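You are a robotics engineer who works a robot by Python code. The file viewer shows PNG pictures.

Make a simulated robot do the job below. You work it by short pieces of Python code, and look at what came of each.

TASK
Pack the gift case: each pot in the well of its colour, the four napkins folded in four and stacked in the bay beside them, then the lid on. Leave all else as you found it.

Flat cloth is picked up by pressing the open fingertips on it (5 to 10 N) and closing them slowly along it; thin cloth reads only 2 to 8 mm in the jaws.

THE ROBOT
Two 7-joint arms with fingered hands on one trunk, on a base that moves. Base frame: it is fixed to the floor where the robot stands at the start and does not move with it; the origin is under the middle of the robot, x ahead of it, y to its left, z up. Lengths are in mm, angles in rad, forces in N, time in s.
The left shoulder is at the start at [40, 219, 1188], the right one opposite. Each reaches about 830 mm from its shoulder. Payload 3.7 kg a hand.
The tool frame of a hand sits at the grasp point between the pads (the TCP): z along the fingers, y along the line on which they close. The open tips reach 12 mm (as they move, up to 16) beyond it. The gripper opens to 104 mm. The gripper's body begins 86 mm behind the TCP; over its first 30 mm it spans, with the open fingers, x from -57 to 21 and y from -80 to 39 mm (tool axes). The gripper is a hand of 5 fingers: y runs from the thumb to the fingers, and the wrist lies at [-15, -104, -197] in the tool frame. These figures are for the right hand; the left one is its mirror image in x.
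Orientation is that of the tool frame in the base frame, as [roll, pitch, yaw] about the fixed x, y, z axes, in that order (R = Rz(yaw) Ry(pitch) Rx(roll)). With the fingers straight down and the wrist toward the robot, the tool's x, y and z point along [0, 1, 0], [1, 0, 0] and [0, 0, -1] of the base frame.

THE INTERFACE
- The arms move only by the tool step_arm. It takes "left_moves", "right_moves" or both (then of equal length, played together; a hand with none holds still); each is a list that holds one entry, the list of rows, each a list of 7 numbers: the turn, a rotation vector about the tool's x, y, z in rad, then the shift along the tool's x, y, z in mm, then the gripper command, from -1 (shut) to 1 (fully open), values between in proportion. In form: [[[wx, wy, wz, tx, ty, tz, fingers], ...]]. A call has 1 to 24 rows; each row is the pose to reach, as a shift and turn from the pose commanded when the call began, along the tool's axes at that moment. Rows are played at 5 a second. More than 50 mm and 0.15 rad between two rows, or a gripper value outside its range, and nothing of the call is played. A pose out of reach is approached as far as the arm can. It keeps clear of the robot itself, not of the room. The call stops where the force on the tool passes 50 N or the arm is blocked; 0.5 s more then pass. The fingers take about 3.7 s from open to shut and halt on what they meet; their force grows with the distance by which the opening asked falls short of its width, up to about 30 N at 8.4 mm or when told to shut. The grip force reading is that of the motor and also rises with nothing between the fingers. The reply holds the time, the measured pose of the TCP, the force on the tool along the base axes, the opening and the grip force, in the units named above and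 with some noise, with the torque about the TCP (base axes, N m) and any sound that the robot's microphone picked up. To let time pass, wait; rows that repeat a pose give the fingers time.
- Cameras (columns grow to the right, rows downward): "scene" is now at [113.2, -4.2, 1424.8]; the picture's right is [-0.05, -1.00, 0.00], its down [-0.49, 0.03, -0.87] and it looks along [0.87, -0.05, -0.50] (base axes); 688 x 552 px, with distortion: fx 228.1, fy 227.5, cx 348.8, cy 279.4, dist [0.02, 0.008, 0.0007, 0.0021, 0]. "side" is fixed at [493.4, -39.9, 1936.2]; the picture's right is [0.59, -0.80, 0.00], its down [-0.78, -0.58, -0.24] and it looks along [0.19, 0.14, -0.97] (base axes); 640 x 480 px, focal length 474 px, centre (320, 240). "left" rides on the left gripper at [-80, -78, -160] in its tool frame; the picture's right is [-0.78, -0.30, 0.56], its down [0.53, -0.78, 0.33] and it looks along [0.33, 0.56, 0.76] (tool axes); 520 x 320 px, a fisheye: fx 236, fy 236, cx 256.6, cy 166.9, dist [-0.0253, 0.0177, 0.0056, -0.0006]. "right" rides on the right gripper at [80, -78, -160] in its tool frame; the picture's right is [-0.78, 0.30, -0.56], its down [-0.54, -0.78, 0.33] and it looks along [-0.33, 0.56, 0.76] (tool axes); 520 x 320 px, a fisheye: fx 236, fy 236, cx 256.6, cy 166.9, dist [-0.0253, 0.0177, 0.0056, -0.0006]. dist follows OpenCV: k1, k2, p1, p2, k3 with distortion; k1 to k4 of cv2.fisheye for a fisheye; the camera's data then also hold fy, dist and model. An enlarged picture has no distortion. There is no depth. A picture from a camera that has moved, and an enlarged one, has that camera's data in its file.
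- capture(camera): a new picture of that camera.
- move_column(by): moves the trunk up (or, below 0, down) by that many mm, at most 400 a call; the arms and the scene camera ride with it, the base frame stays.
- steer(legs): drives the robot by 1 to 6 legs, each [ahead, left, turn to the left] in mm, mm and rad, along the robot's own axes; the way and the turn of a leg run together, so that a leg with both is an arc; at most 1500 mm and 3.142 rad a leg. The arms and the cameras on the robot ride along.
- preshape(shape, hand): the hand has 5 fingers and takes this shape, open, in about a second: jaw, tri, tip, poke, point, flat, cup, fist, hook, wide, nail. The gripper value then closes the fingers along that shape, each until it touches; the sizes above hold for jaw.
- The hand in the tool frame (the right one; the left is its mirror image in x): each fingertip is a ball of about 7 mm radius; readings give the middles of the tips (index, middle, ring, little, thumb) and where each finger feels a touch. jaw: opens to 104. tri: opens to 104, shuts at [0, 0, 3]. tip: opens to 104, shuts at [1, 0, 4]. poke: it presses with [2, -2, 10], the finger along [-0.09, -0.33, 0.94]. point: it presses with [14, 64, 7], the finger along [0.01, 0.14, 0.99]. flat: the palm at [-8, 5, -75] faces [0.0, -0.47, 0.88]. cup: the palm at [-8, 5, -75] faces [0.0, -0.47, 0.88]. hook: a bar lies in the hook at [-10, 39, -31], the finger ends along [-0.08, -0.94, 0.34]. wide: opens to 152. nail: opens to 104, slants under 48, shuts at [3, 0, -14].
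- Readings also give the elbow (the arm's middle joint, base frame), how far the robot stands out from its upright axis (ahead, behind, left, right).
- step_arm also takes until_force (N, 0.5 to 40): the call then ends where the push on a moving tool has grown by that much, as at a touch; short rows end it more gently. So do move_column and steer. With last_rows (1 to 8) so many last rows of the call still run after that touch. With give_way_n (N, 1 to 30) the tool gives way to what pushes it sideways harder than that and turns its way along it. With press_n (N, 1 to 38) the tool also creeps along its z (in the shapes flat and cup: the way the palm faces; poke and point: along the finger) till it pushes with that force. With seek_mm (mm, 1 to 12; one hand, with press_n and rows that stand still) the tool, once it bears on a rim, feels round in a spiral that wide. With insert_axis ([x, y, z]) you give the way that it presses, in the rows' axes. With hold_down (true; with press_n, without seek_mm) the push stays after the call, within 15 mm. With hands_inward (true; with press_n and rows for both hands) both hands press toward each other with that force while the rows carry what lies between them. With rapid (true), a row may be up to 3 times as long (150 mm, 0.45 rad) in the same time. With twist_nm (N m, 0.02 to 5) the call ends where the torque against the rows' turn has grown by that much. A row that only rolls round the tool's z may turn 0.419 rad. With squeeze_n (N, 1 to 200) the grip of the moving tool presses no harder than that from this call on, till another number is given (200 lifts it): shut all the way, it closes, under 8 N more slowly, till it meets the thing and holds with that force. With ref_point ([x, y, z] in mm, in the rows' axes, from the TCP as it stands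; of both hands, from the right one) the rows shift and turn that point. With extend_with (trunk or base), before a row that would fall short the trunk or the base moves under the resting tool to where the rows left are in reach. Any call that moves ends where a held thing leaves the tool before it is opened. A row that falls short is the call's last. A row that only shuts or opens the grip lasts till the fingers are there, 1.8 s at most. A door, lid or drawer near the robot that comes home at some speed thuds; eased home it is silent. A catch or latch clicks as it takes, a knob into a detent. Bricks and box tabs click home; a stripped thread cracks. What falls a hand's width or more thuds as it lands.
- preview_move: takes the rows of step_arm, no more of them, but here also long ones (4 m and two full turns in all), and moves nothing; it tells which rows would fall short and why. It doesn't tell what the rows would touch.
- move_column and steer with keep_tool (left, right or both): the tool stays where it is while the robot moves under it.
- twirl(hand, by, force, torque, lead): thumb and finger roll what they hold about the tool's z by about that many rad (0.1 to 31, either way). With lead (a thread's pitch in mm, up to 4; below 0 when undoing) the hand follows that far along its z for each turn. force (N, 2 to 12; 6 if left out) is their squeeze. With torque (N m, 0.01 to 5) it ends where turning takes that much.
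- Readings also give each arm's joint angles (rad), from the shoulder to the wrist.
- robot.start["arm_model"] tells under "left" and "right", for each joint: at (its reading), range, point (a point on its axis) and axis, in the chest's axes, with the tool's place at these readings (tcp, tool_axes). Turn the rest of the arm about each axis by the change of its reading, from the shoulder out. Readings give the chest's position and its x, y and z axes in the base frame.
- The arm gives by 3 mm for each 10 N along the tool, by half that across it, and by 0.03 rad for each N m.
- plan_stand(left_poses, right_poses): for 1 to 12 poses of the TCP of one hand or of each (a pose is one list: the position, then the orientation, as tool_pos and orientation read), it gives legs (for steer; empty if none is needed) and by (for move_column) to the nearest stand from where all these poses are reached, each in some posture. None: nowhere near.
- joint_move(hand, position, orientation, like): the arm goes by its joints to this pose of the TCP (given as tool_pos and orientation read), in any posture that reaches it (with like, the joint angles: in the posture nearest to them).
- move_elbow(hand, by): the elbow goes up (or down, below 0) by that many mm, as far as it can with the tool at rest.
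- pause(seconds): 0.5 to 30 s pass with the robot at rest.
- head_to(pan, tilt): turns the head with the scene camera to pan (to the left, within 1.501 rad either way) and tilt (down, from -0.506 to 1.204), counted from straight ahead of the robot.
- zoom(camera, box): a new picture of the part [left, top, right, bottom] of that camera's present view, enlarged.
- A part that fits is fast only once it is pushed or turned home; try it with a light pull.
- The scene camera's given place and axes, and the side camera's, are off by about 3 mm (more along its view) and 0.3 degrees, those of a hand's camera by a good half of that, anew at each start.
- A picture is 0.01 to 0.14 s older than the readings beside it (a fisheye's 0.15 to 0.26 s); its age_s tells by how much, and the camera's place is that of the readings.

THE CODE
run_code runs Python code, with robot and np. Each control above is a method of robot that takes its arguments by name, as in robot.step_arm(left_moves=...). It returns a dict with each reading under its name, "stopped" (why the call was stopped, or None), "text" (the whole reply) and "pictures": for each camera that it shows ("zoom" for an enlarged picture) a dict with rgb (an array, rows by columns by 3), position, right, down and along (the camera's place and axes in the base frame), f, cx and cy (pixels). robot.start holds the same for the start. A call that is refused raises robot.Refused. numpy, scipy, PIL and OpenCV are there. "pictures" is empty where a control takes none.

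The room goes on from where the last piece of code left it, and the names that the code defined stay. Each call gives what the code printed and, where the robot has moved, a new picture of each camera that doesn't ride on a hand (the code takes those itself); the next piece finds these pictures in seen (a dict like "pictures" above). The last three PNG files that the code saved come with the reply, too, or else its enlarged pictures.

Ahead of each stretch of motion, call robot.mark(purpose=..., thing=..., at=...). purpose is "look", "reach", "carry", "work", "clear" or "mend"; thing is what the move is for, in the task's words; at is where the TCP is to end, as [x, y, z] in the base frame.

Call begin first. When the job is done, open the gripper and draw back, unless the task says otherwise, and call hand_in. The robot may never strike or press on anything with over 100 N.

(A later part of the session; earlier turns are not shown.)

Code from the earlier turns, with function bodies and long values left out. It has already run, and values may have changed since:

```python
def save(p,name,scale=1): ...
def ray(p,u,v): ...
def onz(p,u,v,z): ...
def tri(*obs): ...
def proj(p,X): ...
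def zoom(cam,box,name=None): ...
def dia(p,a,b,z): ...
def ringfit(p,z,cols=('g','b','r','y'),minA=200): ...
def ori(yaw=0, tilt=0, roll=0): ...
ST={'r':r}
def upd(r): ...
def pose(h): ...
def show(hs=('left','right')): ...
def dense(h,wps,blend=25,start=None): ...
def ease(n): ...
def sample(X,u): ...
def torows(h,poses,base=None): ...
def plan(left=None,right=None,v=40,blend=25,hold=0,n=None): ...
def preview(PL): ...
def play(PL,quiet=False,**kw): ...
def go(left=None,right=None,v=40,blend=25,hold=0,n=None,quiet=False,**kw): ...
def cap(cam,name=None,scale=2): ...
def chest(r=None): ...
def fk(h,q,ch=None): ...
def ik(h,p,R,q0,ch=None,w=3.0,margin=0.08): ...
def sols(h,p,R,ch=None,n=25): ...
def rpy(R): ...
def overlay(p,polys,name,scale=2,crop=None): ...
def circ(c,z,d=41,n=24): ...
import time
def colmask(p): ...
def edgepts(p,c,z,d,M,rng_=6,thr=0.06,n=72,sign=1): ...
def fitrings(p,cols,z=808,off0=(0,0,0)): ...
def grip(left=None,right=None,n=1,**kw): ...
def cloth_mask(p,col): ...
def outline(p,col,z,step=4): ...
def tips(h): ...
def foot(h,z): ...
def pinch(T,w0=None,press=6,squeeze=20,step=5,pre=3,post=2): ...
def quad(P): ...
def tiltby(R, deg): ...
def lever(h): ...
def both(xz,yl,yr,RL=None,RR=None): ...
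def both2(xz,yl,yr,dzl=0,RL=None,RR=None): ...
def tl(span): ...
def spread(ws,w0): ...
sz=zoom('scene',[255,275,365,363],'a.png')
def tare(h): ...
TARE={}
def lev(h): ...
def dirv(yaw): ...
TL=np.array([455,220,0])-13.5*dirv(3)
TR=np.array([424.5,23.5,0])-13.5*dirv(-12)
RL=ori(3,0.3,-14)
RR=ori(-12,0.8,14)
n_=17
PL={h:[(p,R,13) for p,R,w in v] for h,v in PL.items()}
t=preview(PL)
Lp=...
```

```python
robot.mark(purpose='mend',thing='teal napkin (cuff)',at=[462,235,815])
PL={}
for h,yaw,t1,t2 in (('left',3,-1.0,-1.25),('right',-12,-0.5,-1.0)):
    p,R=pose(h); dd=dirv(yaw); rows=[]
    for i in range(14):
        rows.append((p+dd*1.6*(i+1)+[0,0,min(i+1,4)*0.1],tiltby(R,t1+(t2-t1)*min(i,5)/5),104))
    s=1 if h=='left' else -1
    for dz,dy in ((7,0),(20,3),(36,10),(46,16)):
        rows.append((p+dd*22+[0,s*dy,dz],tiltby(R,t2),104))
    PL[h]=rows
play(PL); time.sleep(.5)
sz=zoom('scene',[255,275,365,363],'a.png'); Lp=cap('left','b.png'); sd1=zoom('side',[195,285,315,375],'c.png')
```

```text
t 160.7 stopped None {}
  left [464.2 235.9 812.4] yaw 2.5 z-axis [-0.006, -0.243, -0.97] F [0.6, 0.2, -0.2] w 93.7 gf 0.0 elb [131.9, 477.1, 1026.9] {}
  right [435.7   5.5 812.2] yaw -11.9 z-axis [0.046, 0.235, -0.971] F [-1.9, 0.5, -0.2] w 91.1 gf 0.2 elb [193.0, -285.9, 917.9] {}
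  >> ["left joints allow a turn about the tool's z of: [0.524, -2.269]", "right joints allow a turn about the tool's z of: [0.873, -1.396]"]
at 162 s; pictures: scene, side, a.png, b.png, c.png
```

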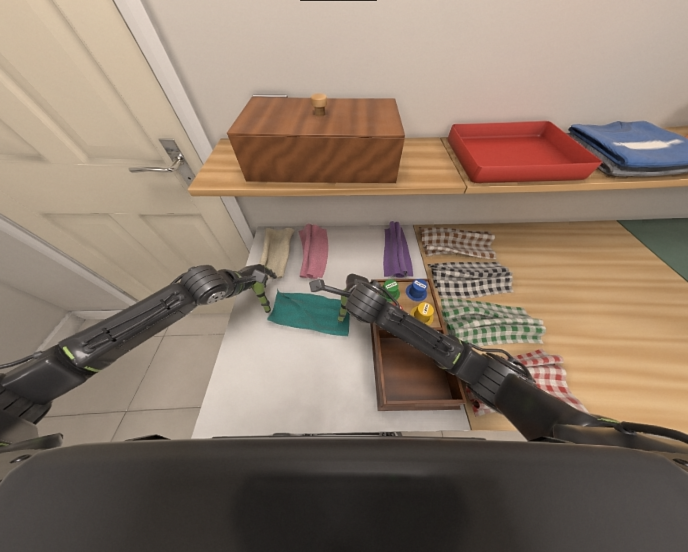

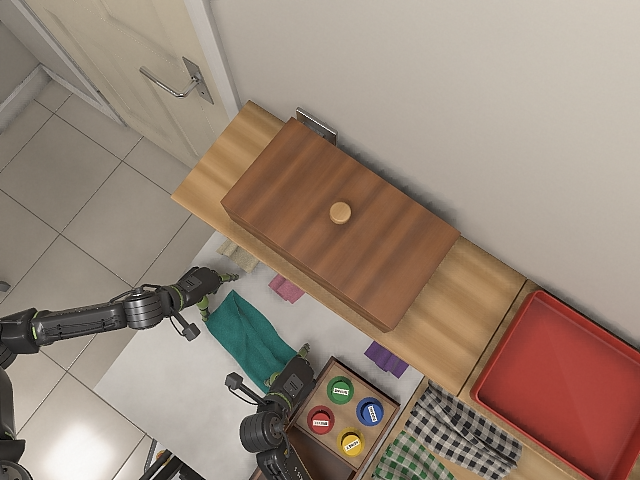

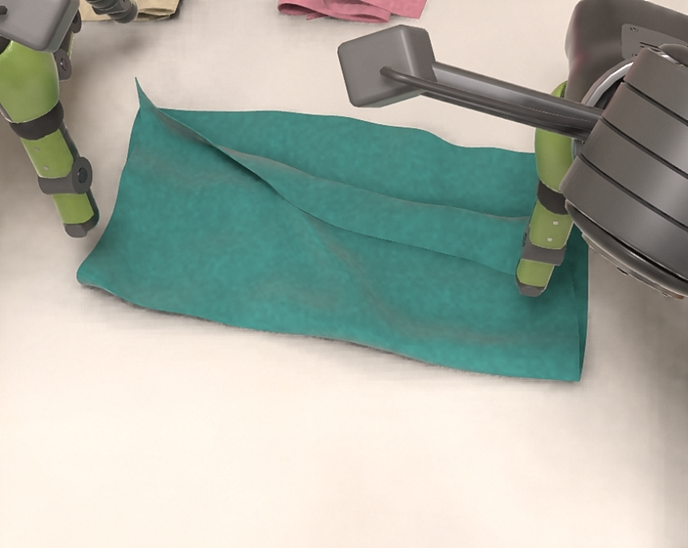

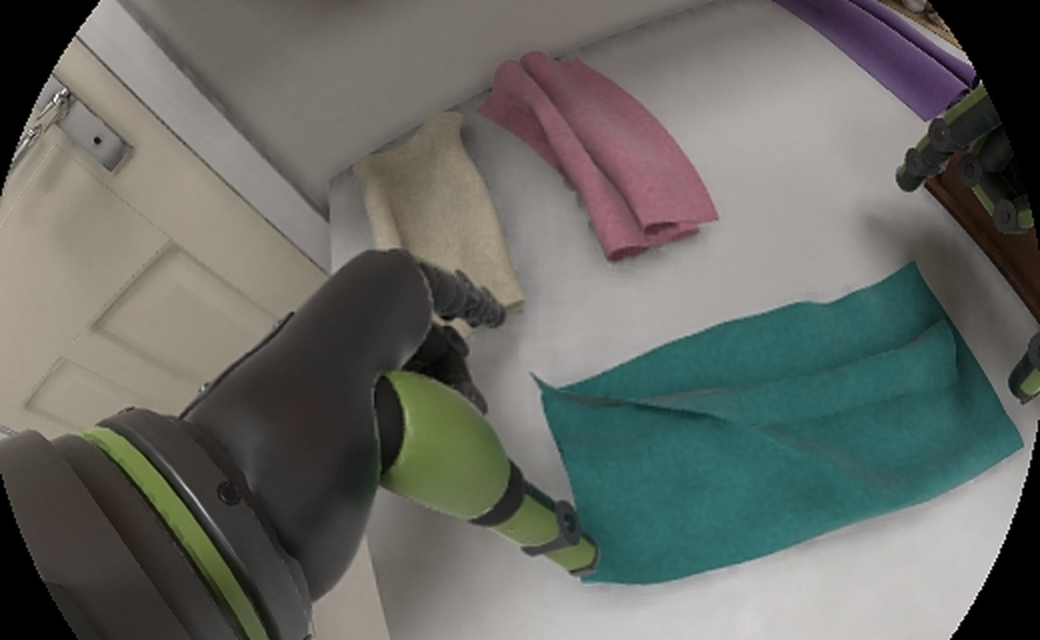

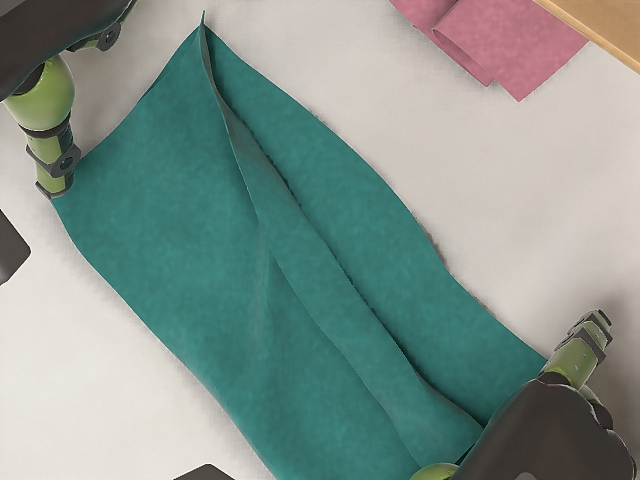

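```python
print('corner',tri((sz,136,78),(Lp,265,187),(sd1,203,10)))
print('foot',tri((sz,142,105),(Lp,271,195)))
Rp=cap('right','r.png')
overlay(Lp,[],'a.png',8,[255,165,385,245]); s1=zoom('scene',[270,280,320,320],'b.png')
print(np.array([onz(sz,u,v,757) for u,v in [(160,109),(300,113),(430,132),(470,148),(530,153),(80,280),(330,342),(580,381)]]))
```

```text
corner (array([499.55, 232.23, 778.84]), array([1.03, 1.25, 2.05]))
foot (array([499.66, 235.37, 754.12]), array([1.47, 1.47]))
[[494.06 225.21 757.  ]
 [491.77 151.39 757.  ]
 [480.29  82.48 757.  ]
 [470.7   61.22 757.  ]
 [467.79  30.21 757.  ]
 [396.02 246.79 757.  ]
 [364.36 122.14 757.  ]
 [345.38   4.01 757.  ]]
at 165 s; pictures: r.png, a.png, b.png
```

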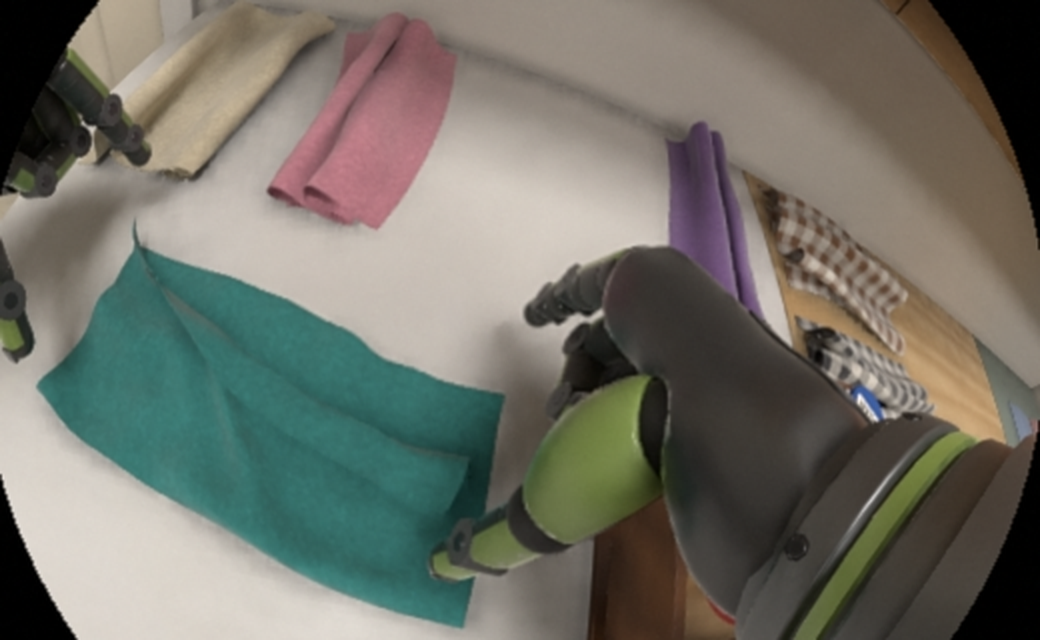

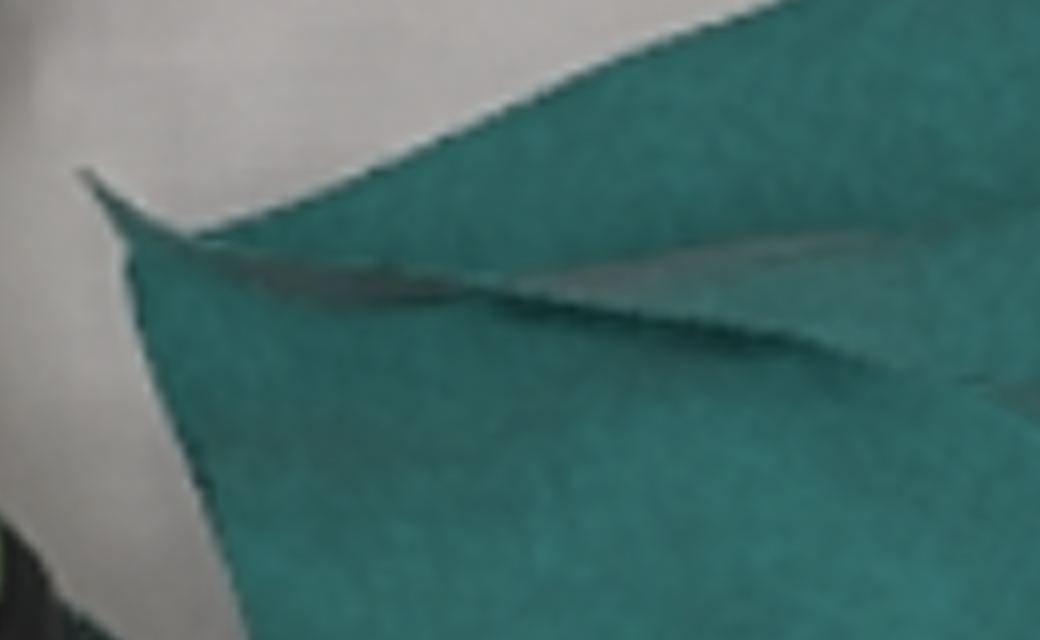

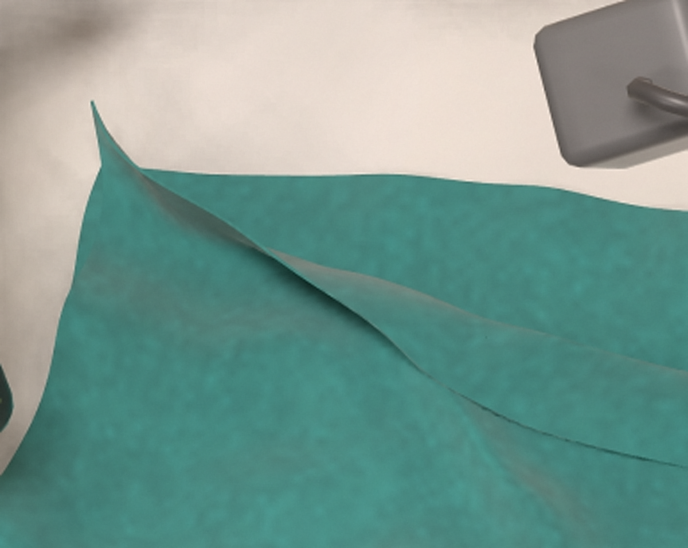

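```python
robot.mark(purpose='mend',thing='teal napkin (left corner)',at=[491,224,778])
PL=plan(left=[([488,227,805],ori(-30,0,-14)),([491,224,778],ori(-33,0,-14))],n=14,blend=15)
PL={h:[(p,R,30) for p,R,w in v] for h,v in PL.items()}
t=preview(PL); print(t)
if 'every row' in t:
    play(PL); time.sleep(.3); Lp=cap('left')
    overlay(Lp,[],'b.png',6,[220,150,380,285]); s1=zoom('scene',[260,270,320,318],'a.png')
```

```text
every row is in reach
left fingertips at the last pose, as now bent (base frame): [[541.0, 192.0, 775.0], [498.0, 242.0, 821.0], [506.0, 260.0, 826.0], [512.0, 270.0, 829.0], [442.0, 256.0, 777.0]]
t 167.9 stopped None {}
  left [491.2 224.1 777.1] yaw -32.7 z-axis [-0.133, -0.201, -0.971] F [0.3, 0.1, -0.2] w 30.4 gf 0.0 elb [176.1, 456.0, 1025.9] {}
  >> ["left joints allow a turn about the tool's z of: [1.571, -3.316]"]
at 169 s; pictures: scene, side, b.png, a.png
```

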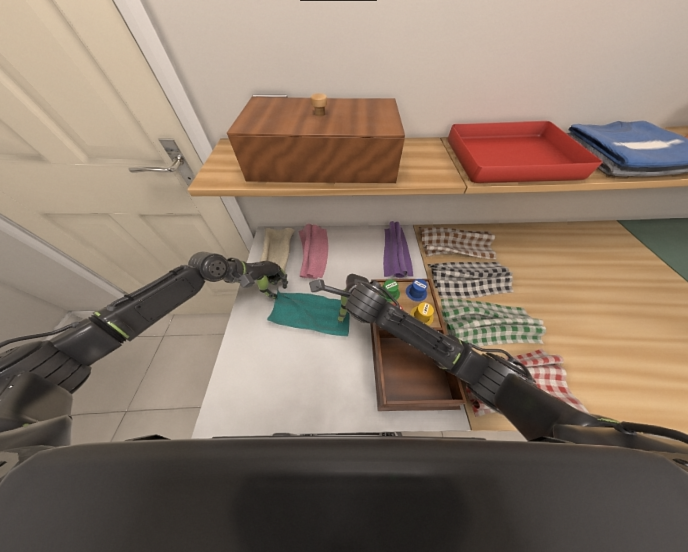

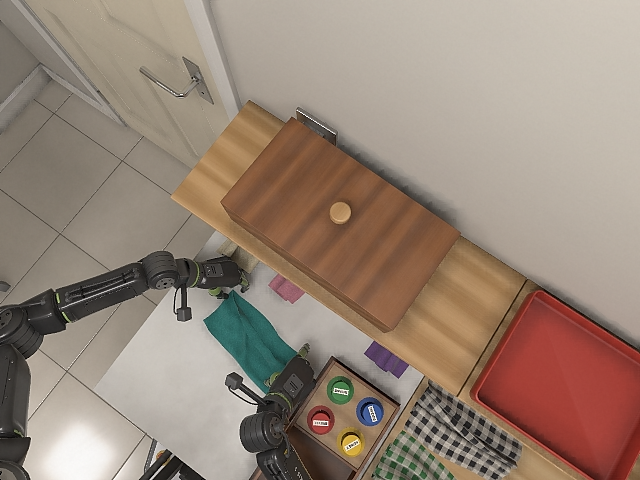

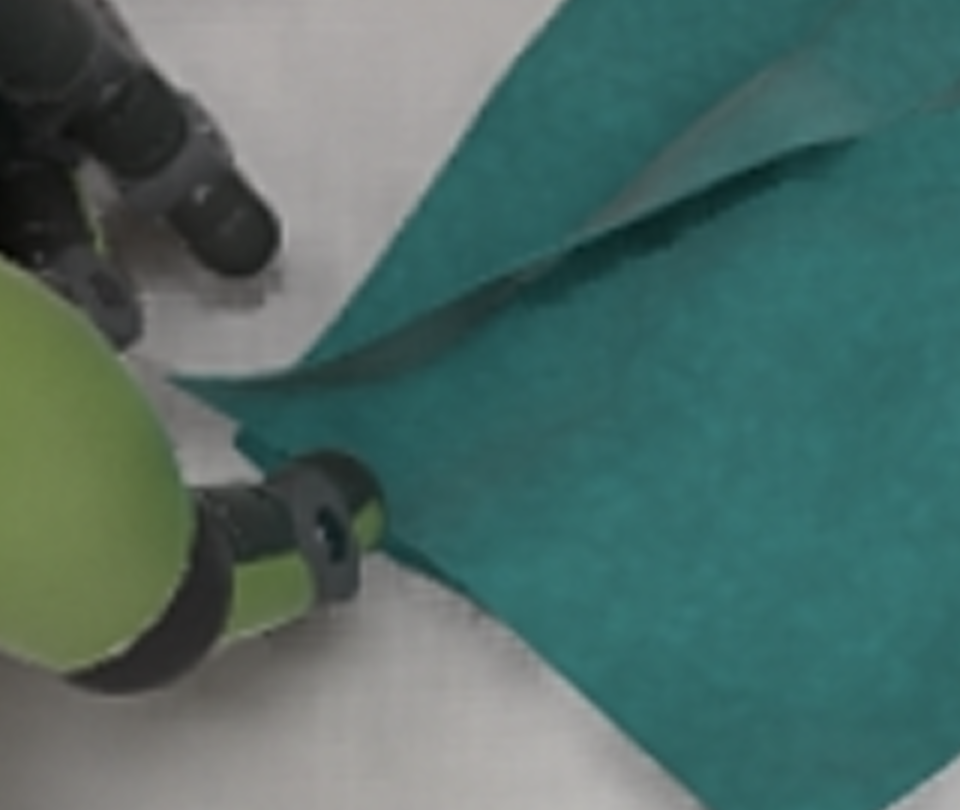

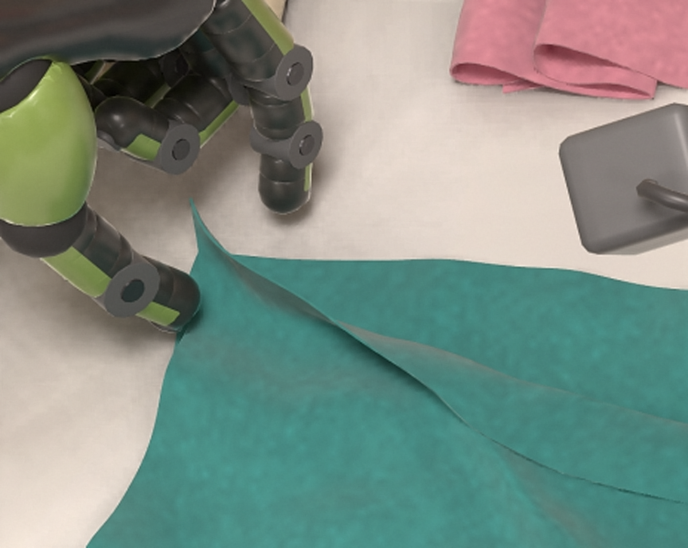

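```python
robot.mark(purpose='mend',thing='teal napkin (left corner)',at=[490,240,860])
p,R=pose('left')
r=play({'left':[(p+[0,-1,-2.5*min(i+1,4)/4],R,0) for i in range(7)]})
if r['left_grasp_force']>5:
    go(left=[(p+[-3,4,35],ori(-25,0,-14)),([478,238,865],ori(-15,0,-14))],v=22)
time.sleep(.4); Lp=cap('left','b.png'); Rp=cap('right','c.png'); sz=zoom('scene',[250,260,370,356],'a.png')
```

```text
t 170.6 stopped None {}
  left [491.1 223.3 775.4] yaw -32.7 z-axis [-0.133, -0.201, -0.971] F [0.3, 0.0, 0.1] w 0.0 gf 29.7 elb [176.9, 455.1, 1025.0] {}
  >> ["left joints allow a turn about the tool's z of: [1.571, -3.316]"]
t 172.3 stopped None {}
  left [478.2 238.4 864.8] yaw -15.1 z-axis [-0.059, -0.232, -0.971] F [0.6, 0.1, -0.3] w 0.0 gf 30.4 elb [150.1, 490.7, 1067.1] {}
  >> ["left joints allow a turn about the tool's z of: [3.142, -2.618]"]
at 174 s; pictures: scene, side, b.png, c.png, a.png
```

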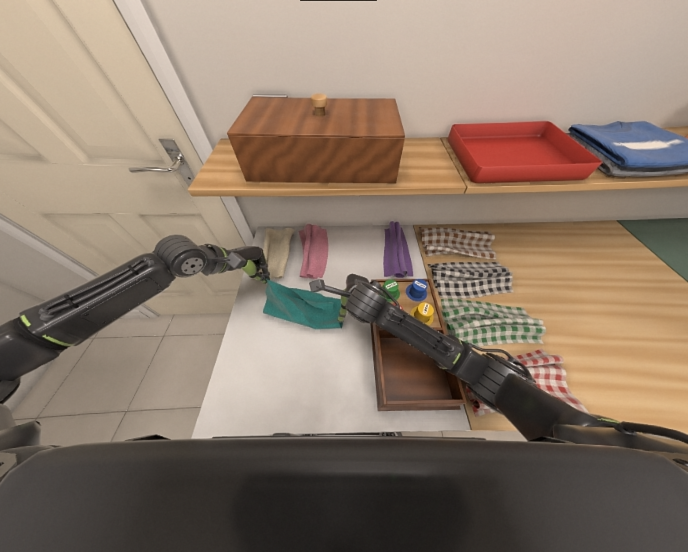

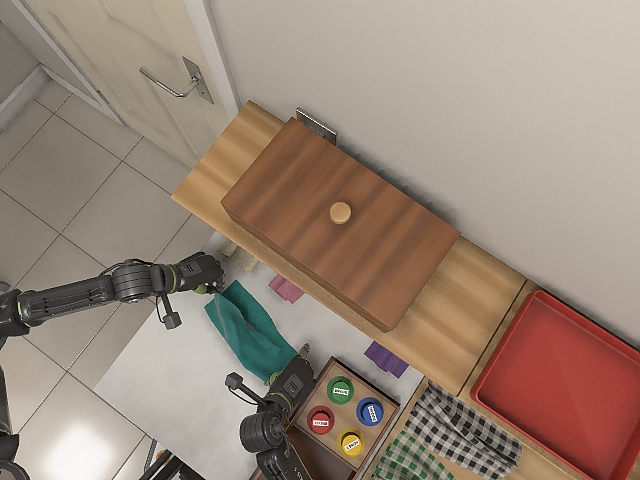

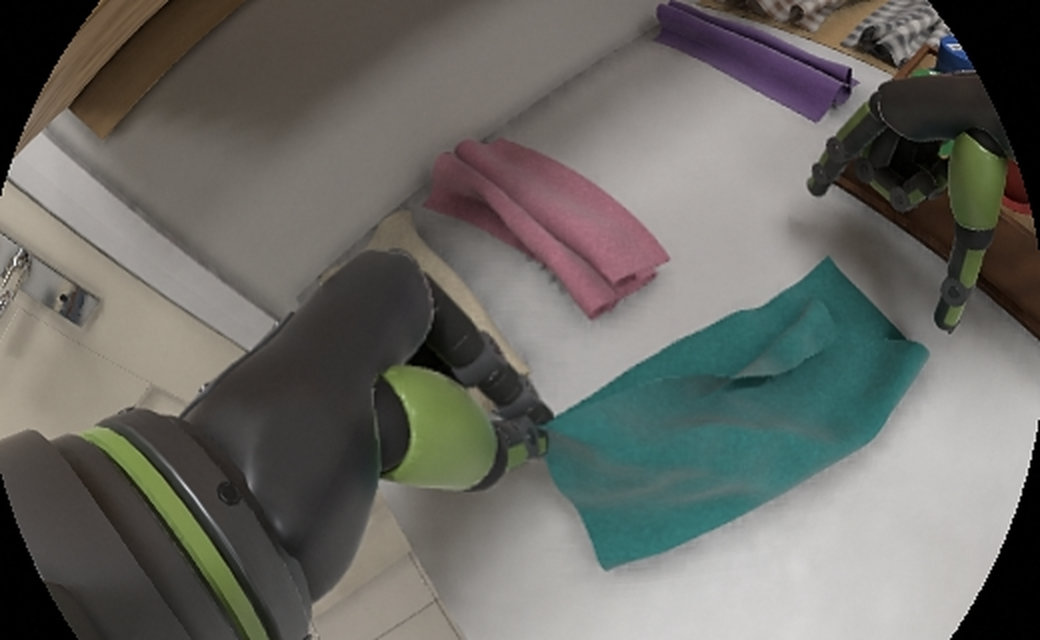

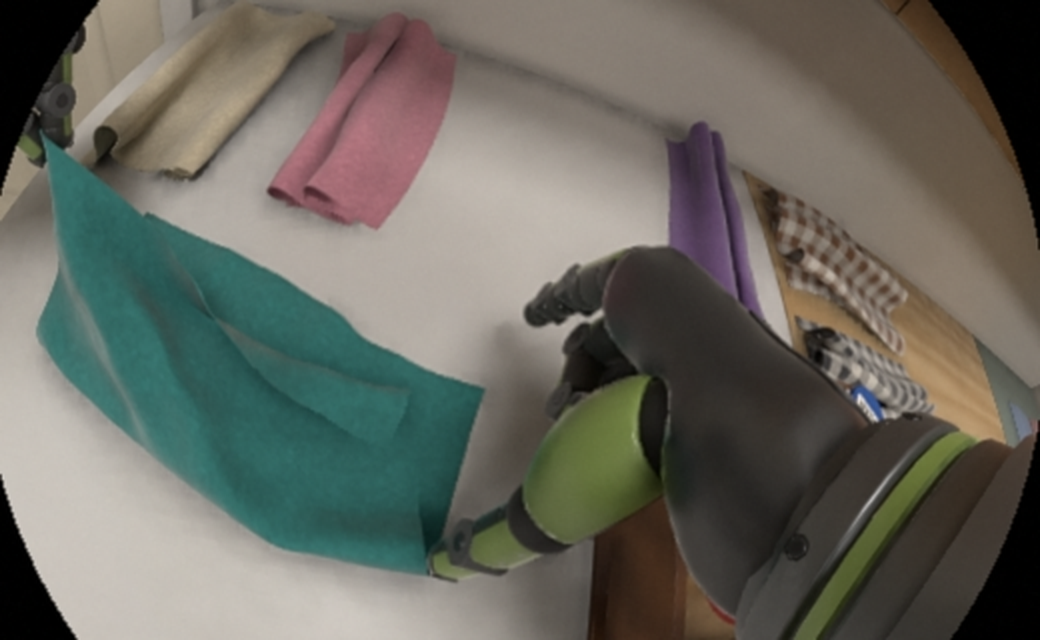

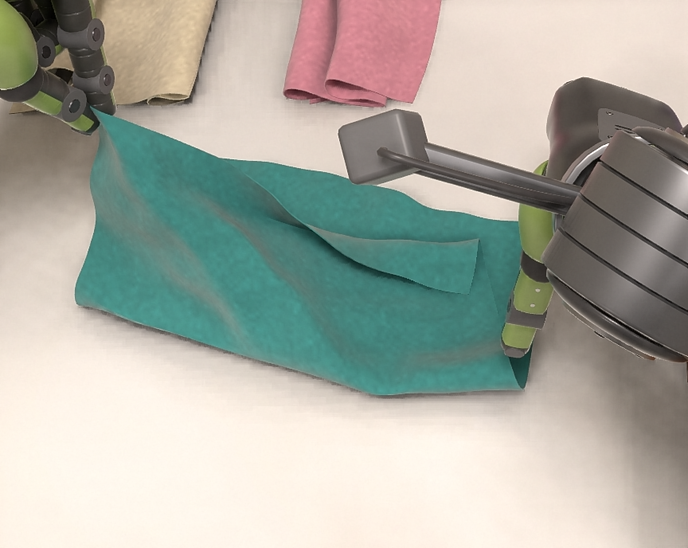

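```python
robot.mark(purpose='mend',thing='teal napkin (peel the cuff open)',at=[486,222,930])
go(left=[([486,222,930],ori(-10,0,-14))],v=20)
time.sleep(.4); Lp=cap('left','b.png'); Rp=cap('right','c.png'); sz=zoom('scene',[250,240,370,336],'a.png')
```

```text
t 174.8 stopped None {}
  left [486.1 221.6 930.2] yaw -10.1 z-axis [-0.041, -0.237, -0.971] F [0.4, 0.2, -0.3] w 0.0 gf 30.0 elb [170.0, 487.0, 1077.1] {}
  >> ["left joints allow a turn about the tool's z of: [3.316, -2.443]"]
at 176 s; pictures: scene, side, b.png, c.png, a.png
```

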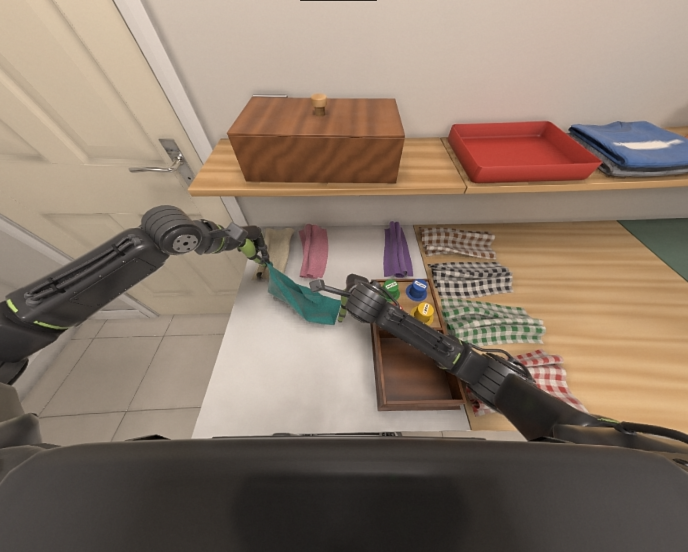

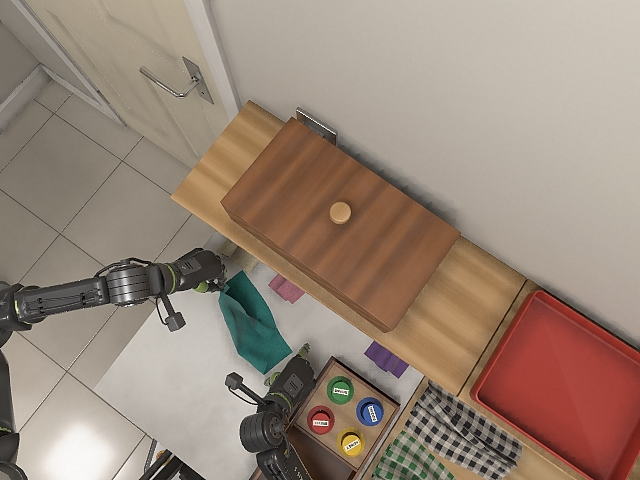

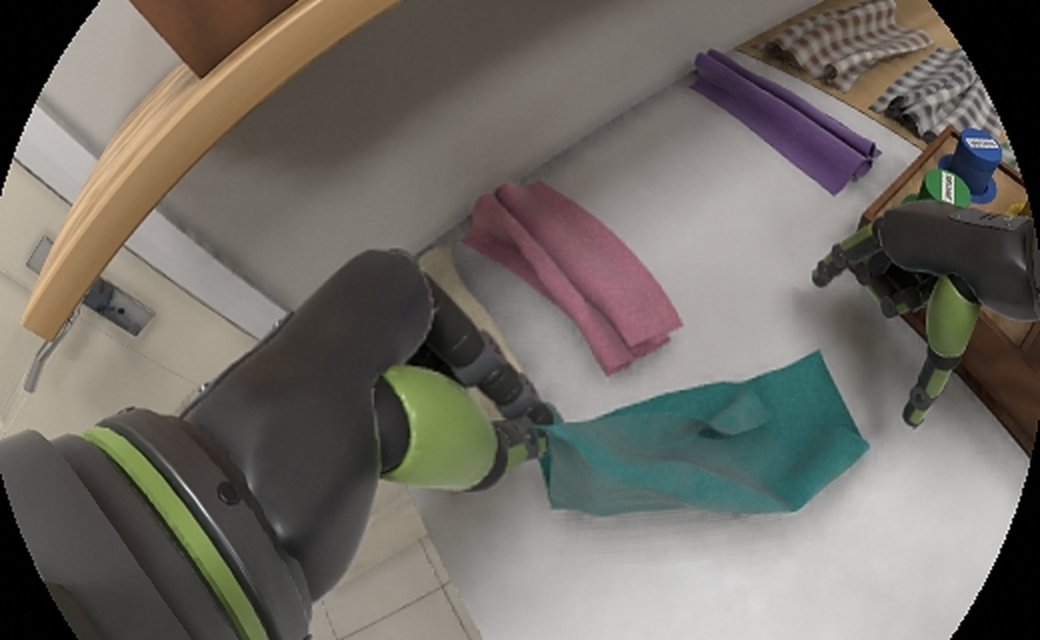

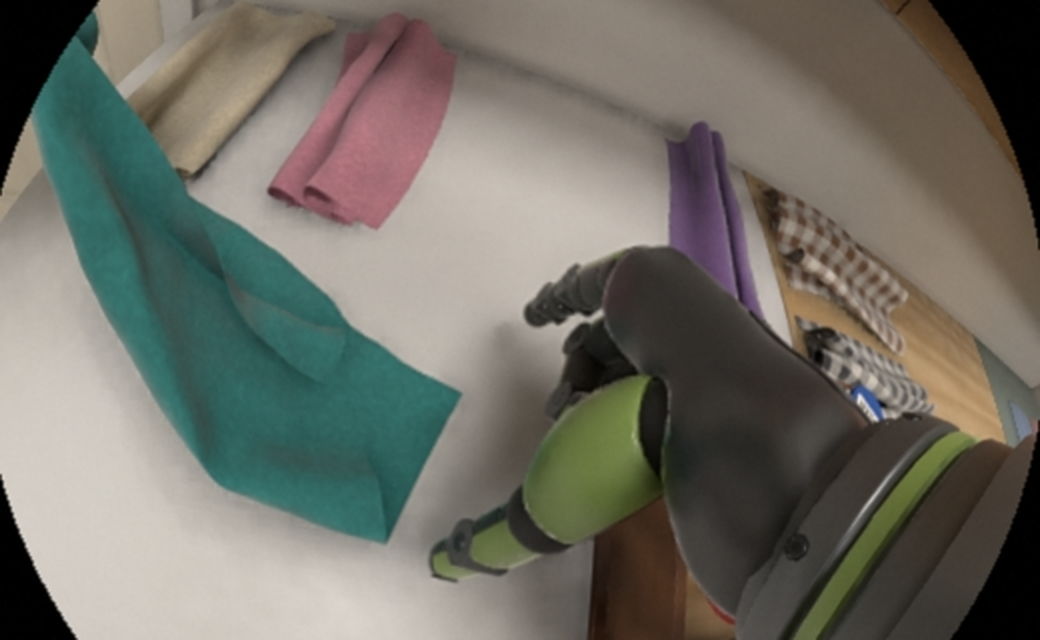

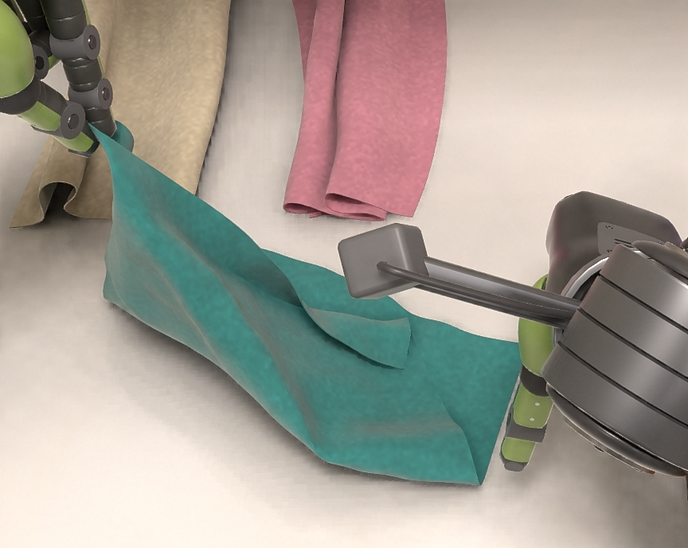

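```python
print('corner',tri((sz,404,368),(Rp,160,191.5)), tri((sz,404,368),(Lp,384,212)))
print('fold end',tri((sz,410,318),(Rp,173,164)), tri((sz,410,318),(Lp,376,195.5)))
print('stand',tri((sz,305,305),(Rp,114,142.5)))
s1=zoom('scene',[290,278,335,314],'a.png'); sd1=zoom('side',[215,285,305,353],'b.png'); overlay(Rp,[],'c.png',8,[90,110,210,220])
```

```text
corner (array([452.56,  89.91, 751.83]), array([1.47, 1.47])) (array([449.69,  91.69, 755.  ]), array([1.21, 1.21]))
fold end (array([486.26,  87.02, 752.26]), array([3.5, 3.5])) (array([475.29,  88.8 , 766.63]), array([0.92, 0.92]))
stand (array([472.51, 143.69, 787.76]), array([1.06, 1.06]))
at 178 s; pictures: a.png, b.png, c.png
```

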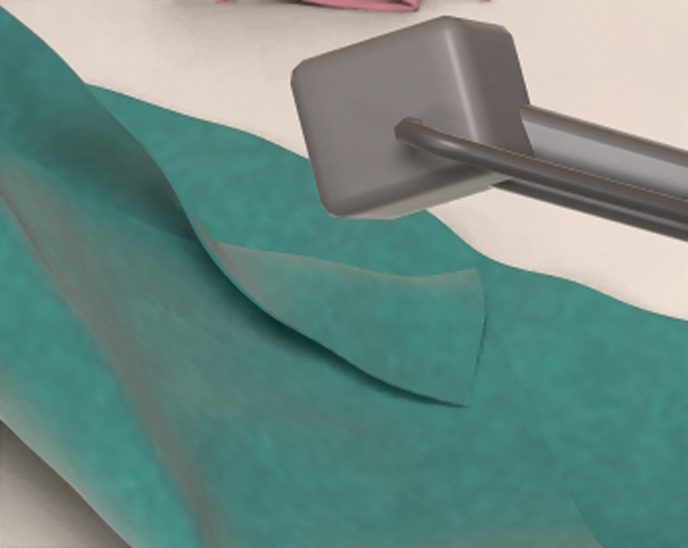

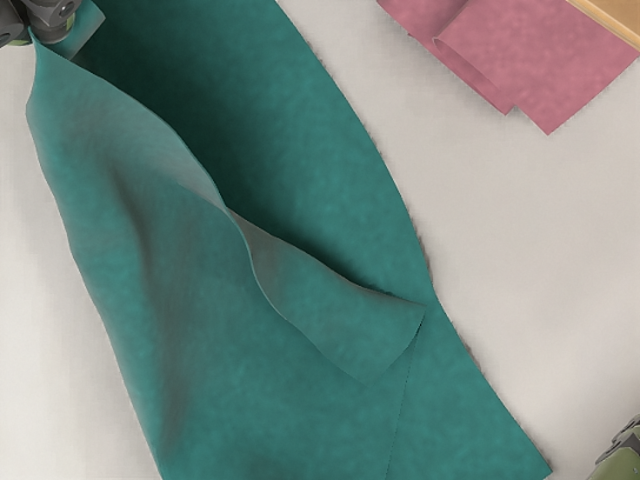

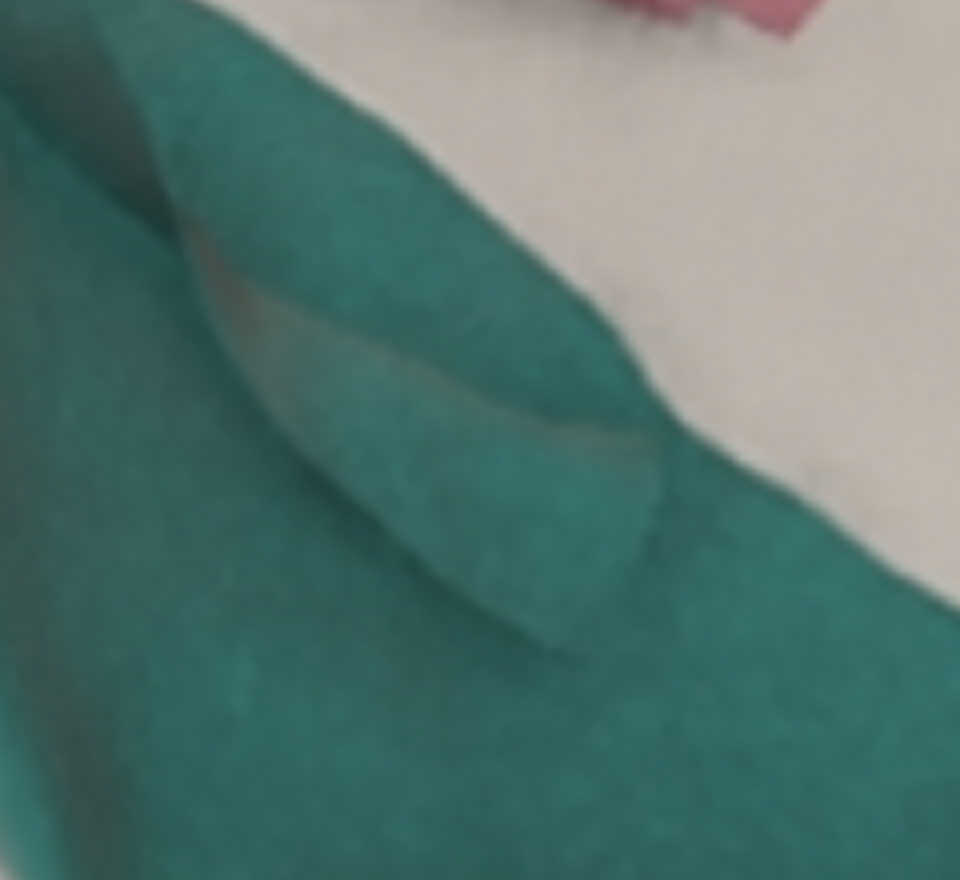

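```python
robot.mark(purpose='mend',thing='teal napkin (right corner)',at=[474,134,793])
PL=plan(right=[([462,90,850],ori(-12,0,22)),([474,132,830],ori(-15,0,25)),([475,134,793],ori(-15,0,25))],n=15,blend=20)
PL={h:[(p,R,24) for p,R,w in v] for h,v in PL.items()}
t=preview(PL); print(t)
if 'every row' in t:
    play(PL); time.sleep(.4); Rp=cap('right'); Lp=cap('left')
    overlay(Rp,[],'b.png',6,[160,150,320,300]); s1=zoom('scene',[280,265,340,313],'a.png'); overlay(Lp,[],'c.png',6,[290,150,440,270])
```

```text
every row is in reach
right fingertips at the last pose, as now bent (base frame): [[531.0, 120.0, 792.0], [463.0, 108.0, 833.0], [455.0, 91.0, 834.0], [451.0, 79.0, 834.0], [416.0, 150.0, 793.0]]
t 181.8 stopped None {}
  right [474.5 134.2 793.6] yaw -14.9 z-axis [0.109, 0.414, -0.904] F [-1.7, 0.9, 0.3] w 23.2 gf 0.1 elb [217.0, -195.1, 926.0] {}
  >> ["right joints allow a turn about the tool's z of: [0.349, -2.967]"]
at 182 s; pictures: scene, side, b.png, a.png, c.png
```

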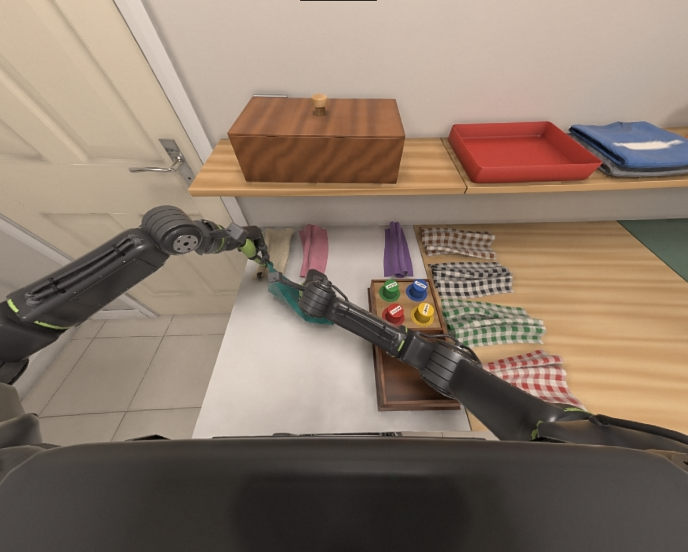

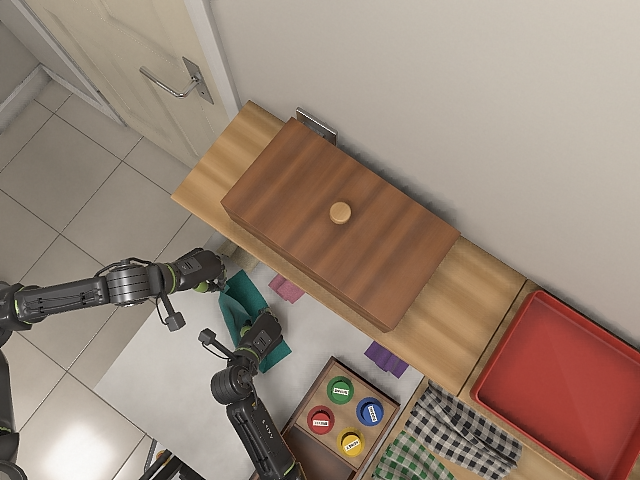

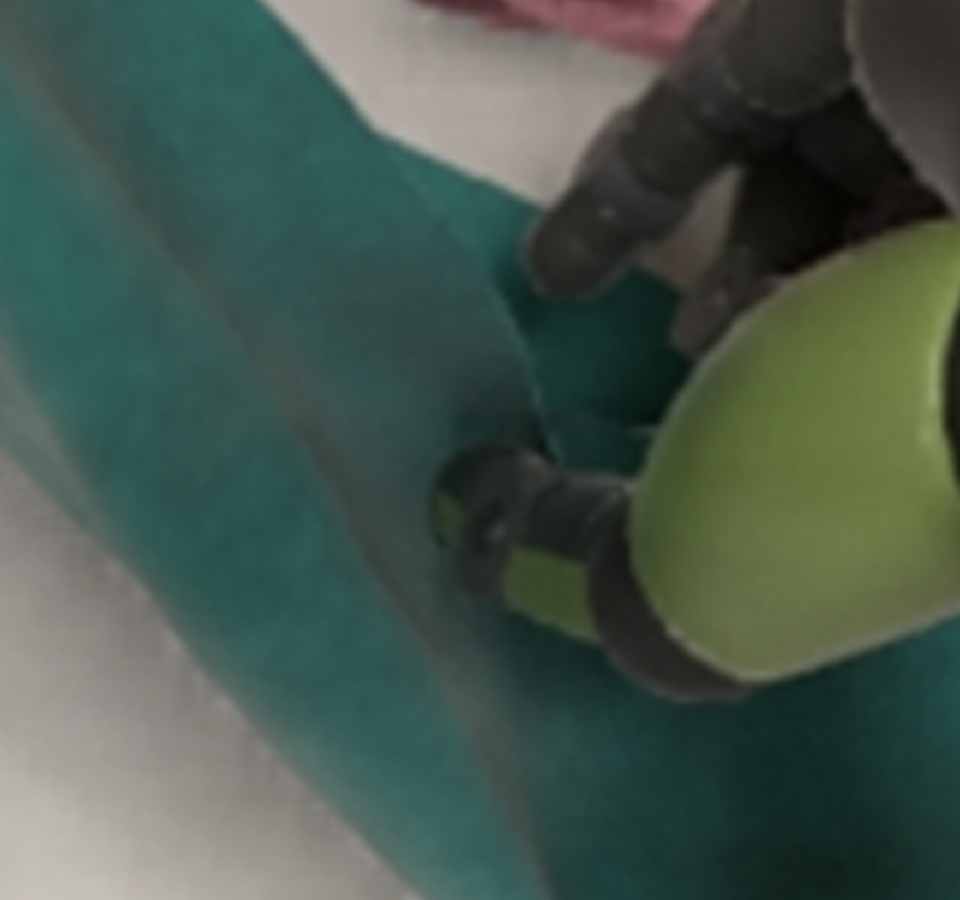

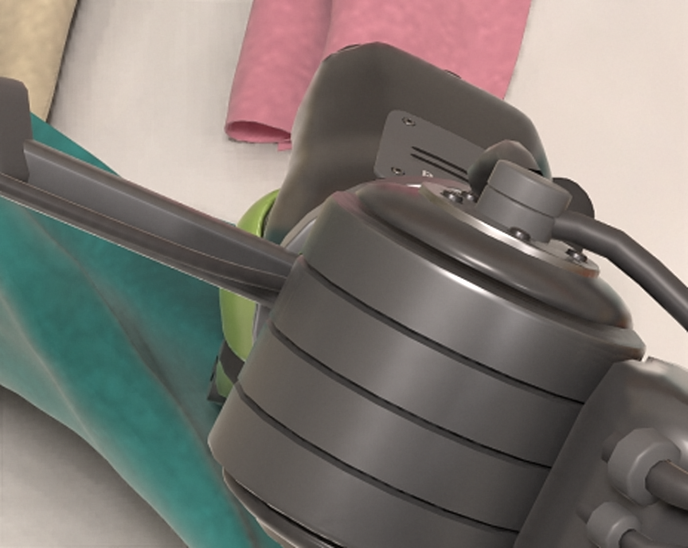

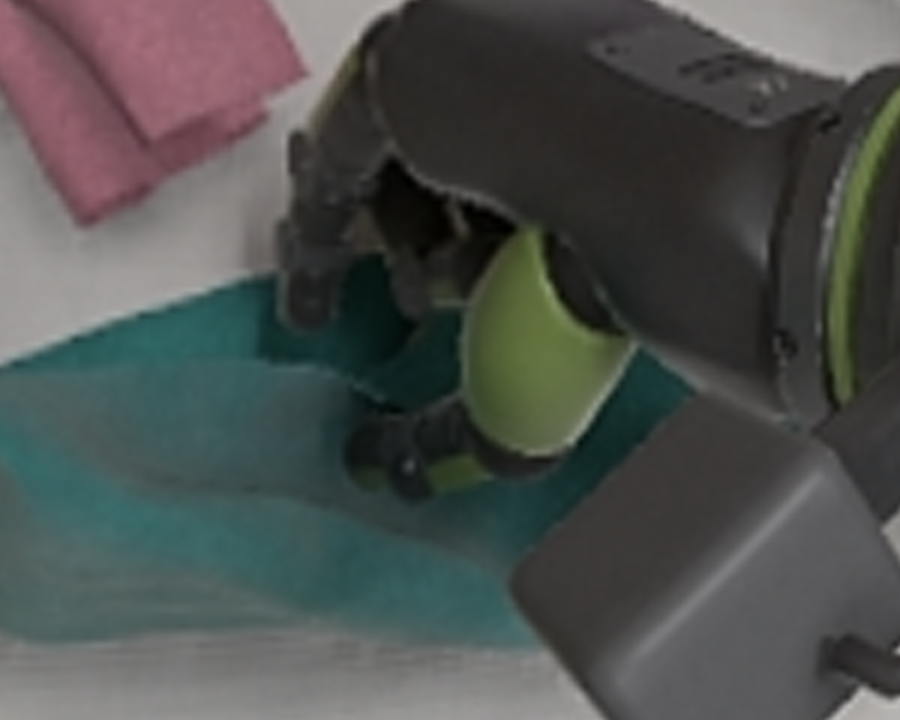

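```python
robot.mark(purpose='mend',thing='teal napkin (right corner)',at=[479,102,778])
go(right=[([477,130,785],ori(-12,0,22),18),([479,102,778],ori(-6,0,18),12)],v=8,blend=6)
time.sleep(.4); Rp=cap('right'); Lp=cap('left')
overlay(Rp,[],'b.png',6,[160,150,320,300]); overlay(Lp,[],'c.png',6,[290,150,440,270])
```

```text
t 184.3 stopped None {}
  right [479.  101.9 778.1] yaw -5.9 z-axis [0.032, 0.305, -0.952] F [-1.9, 0.4, -0.1] w 9.3 gf 0.1 elb [229.0, -222.1, 934.0] {}
  >> ["right joints allow a turn about the tool's z of: [0.698, -1.047]"]
at 185 s; pictures: scene, side, b.png, c.png
```

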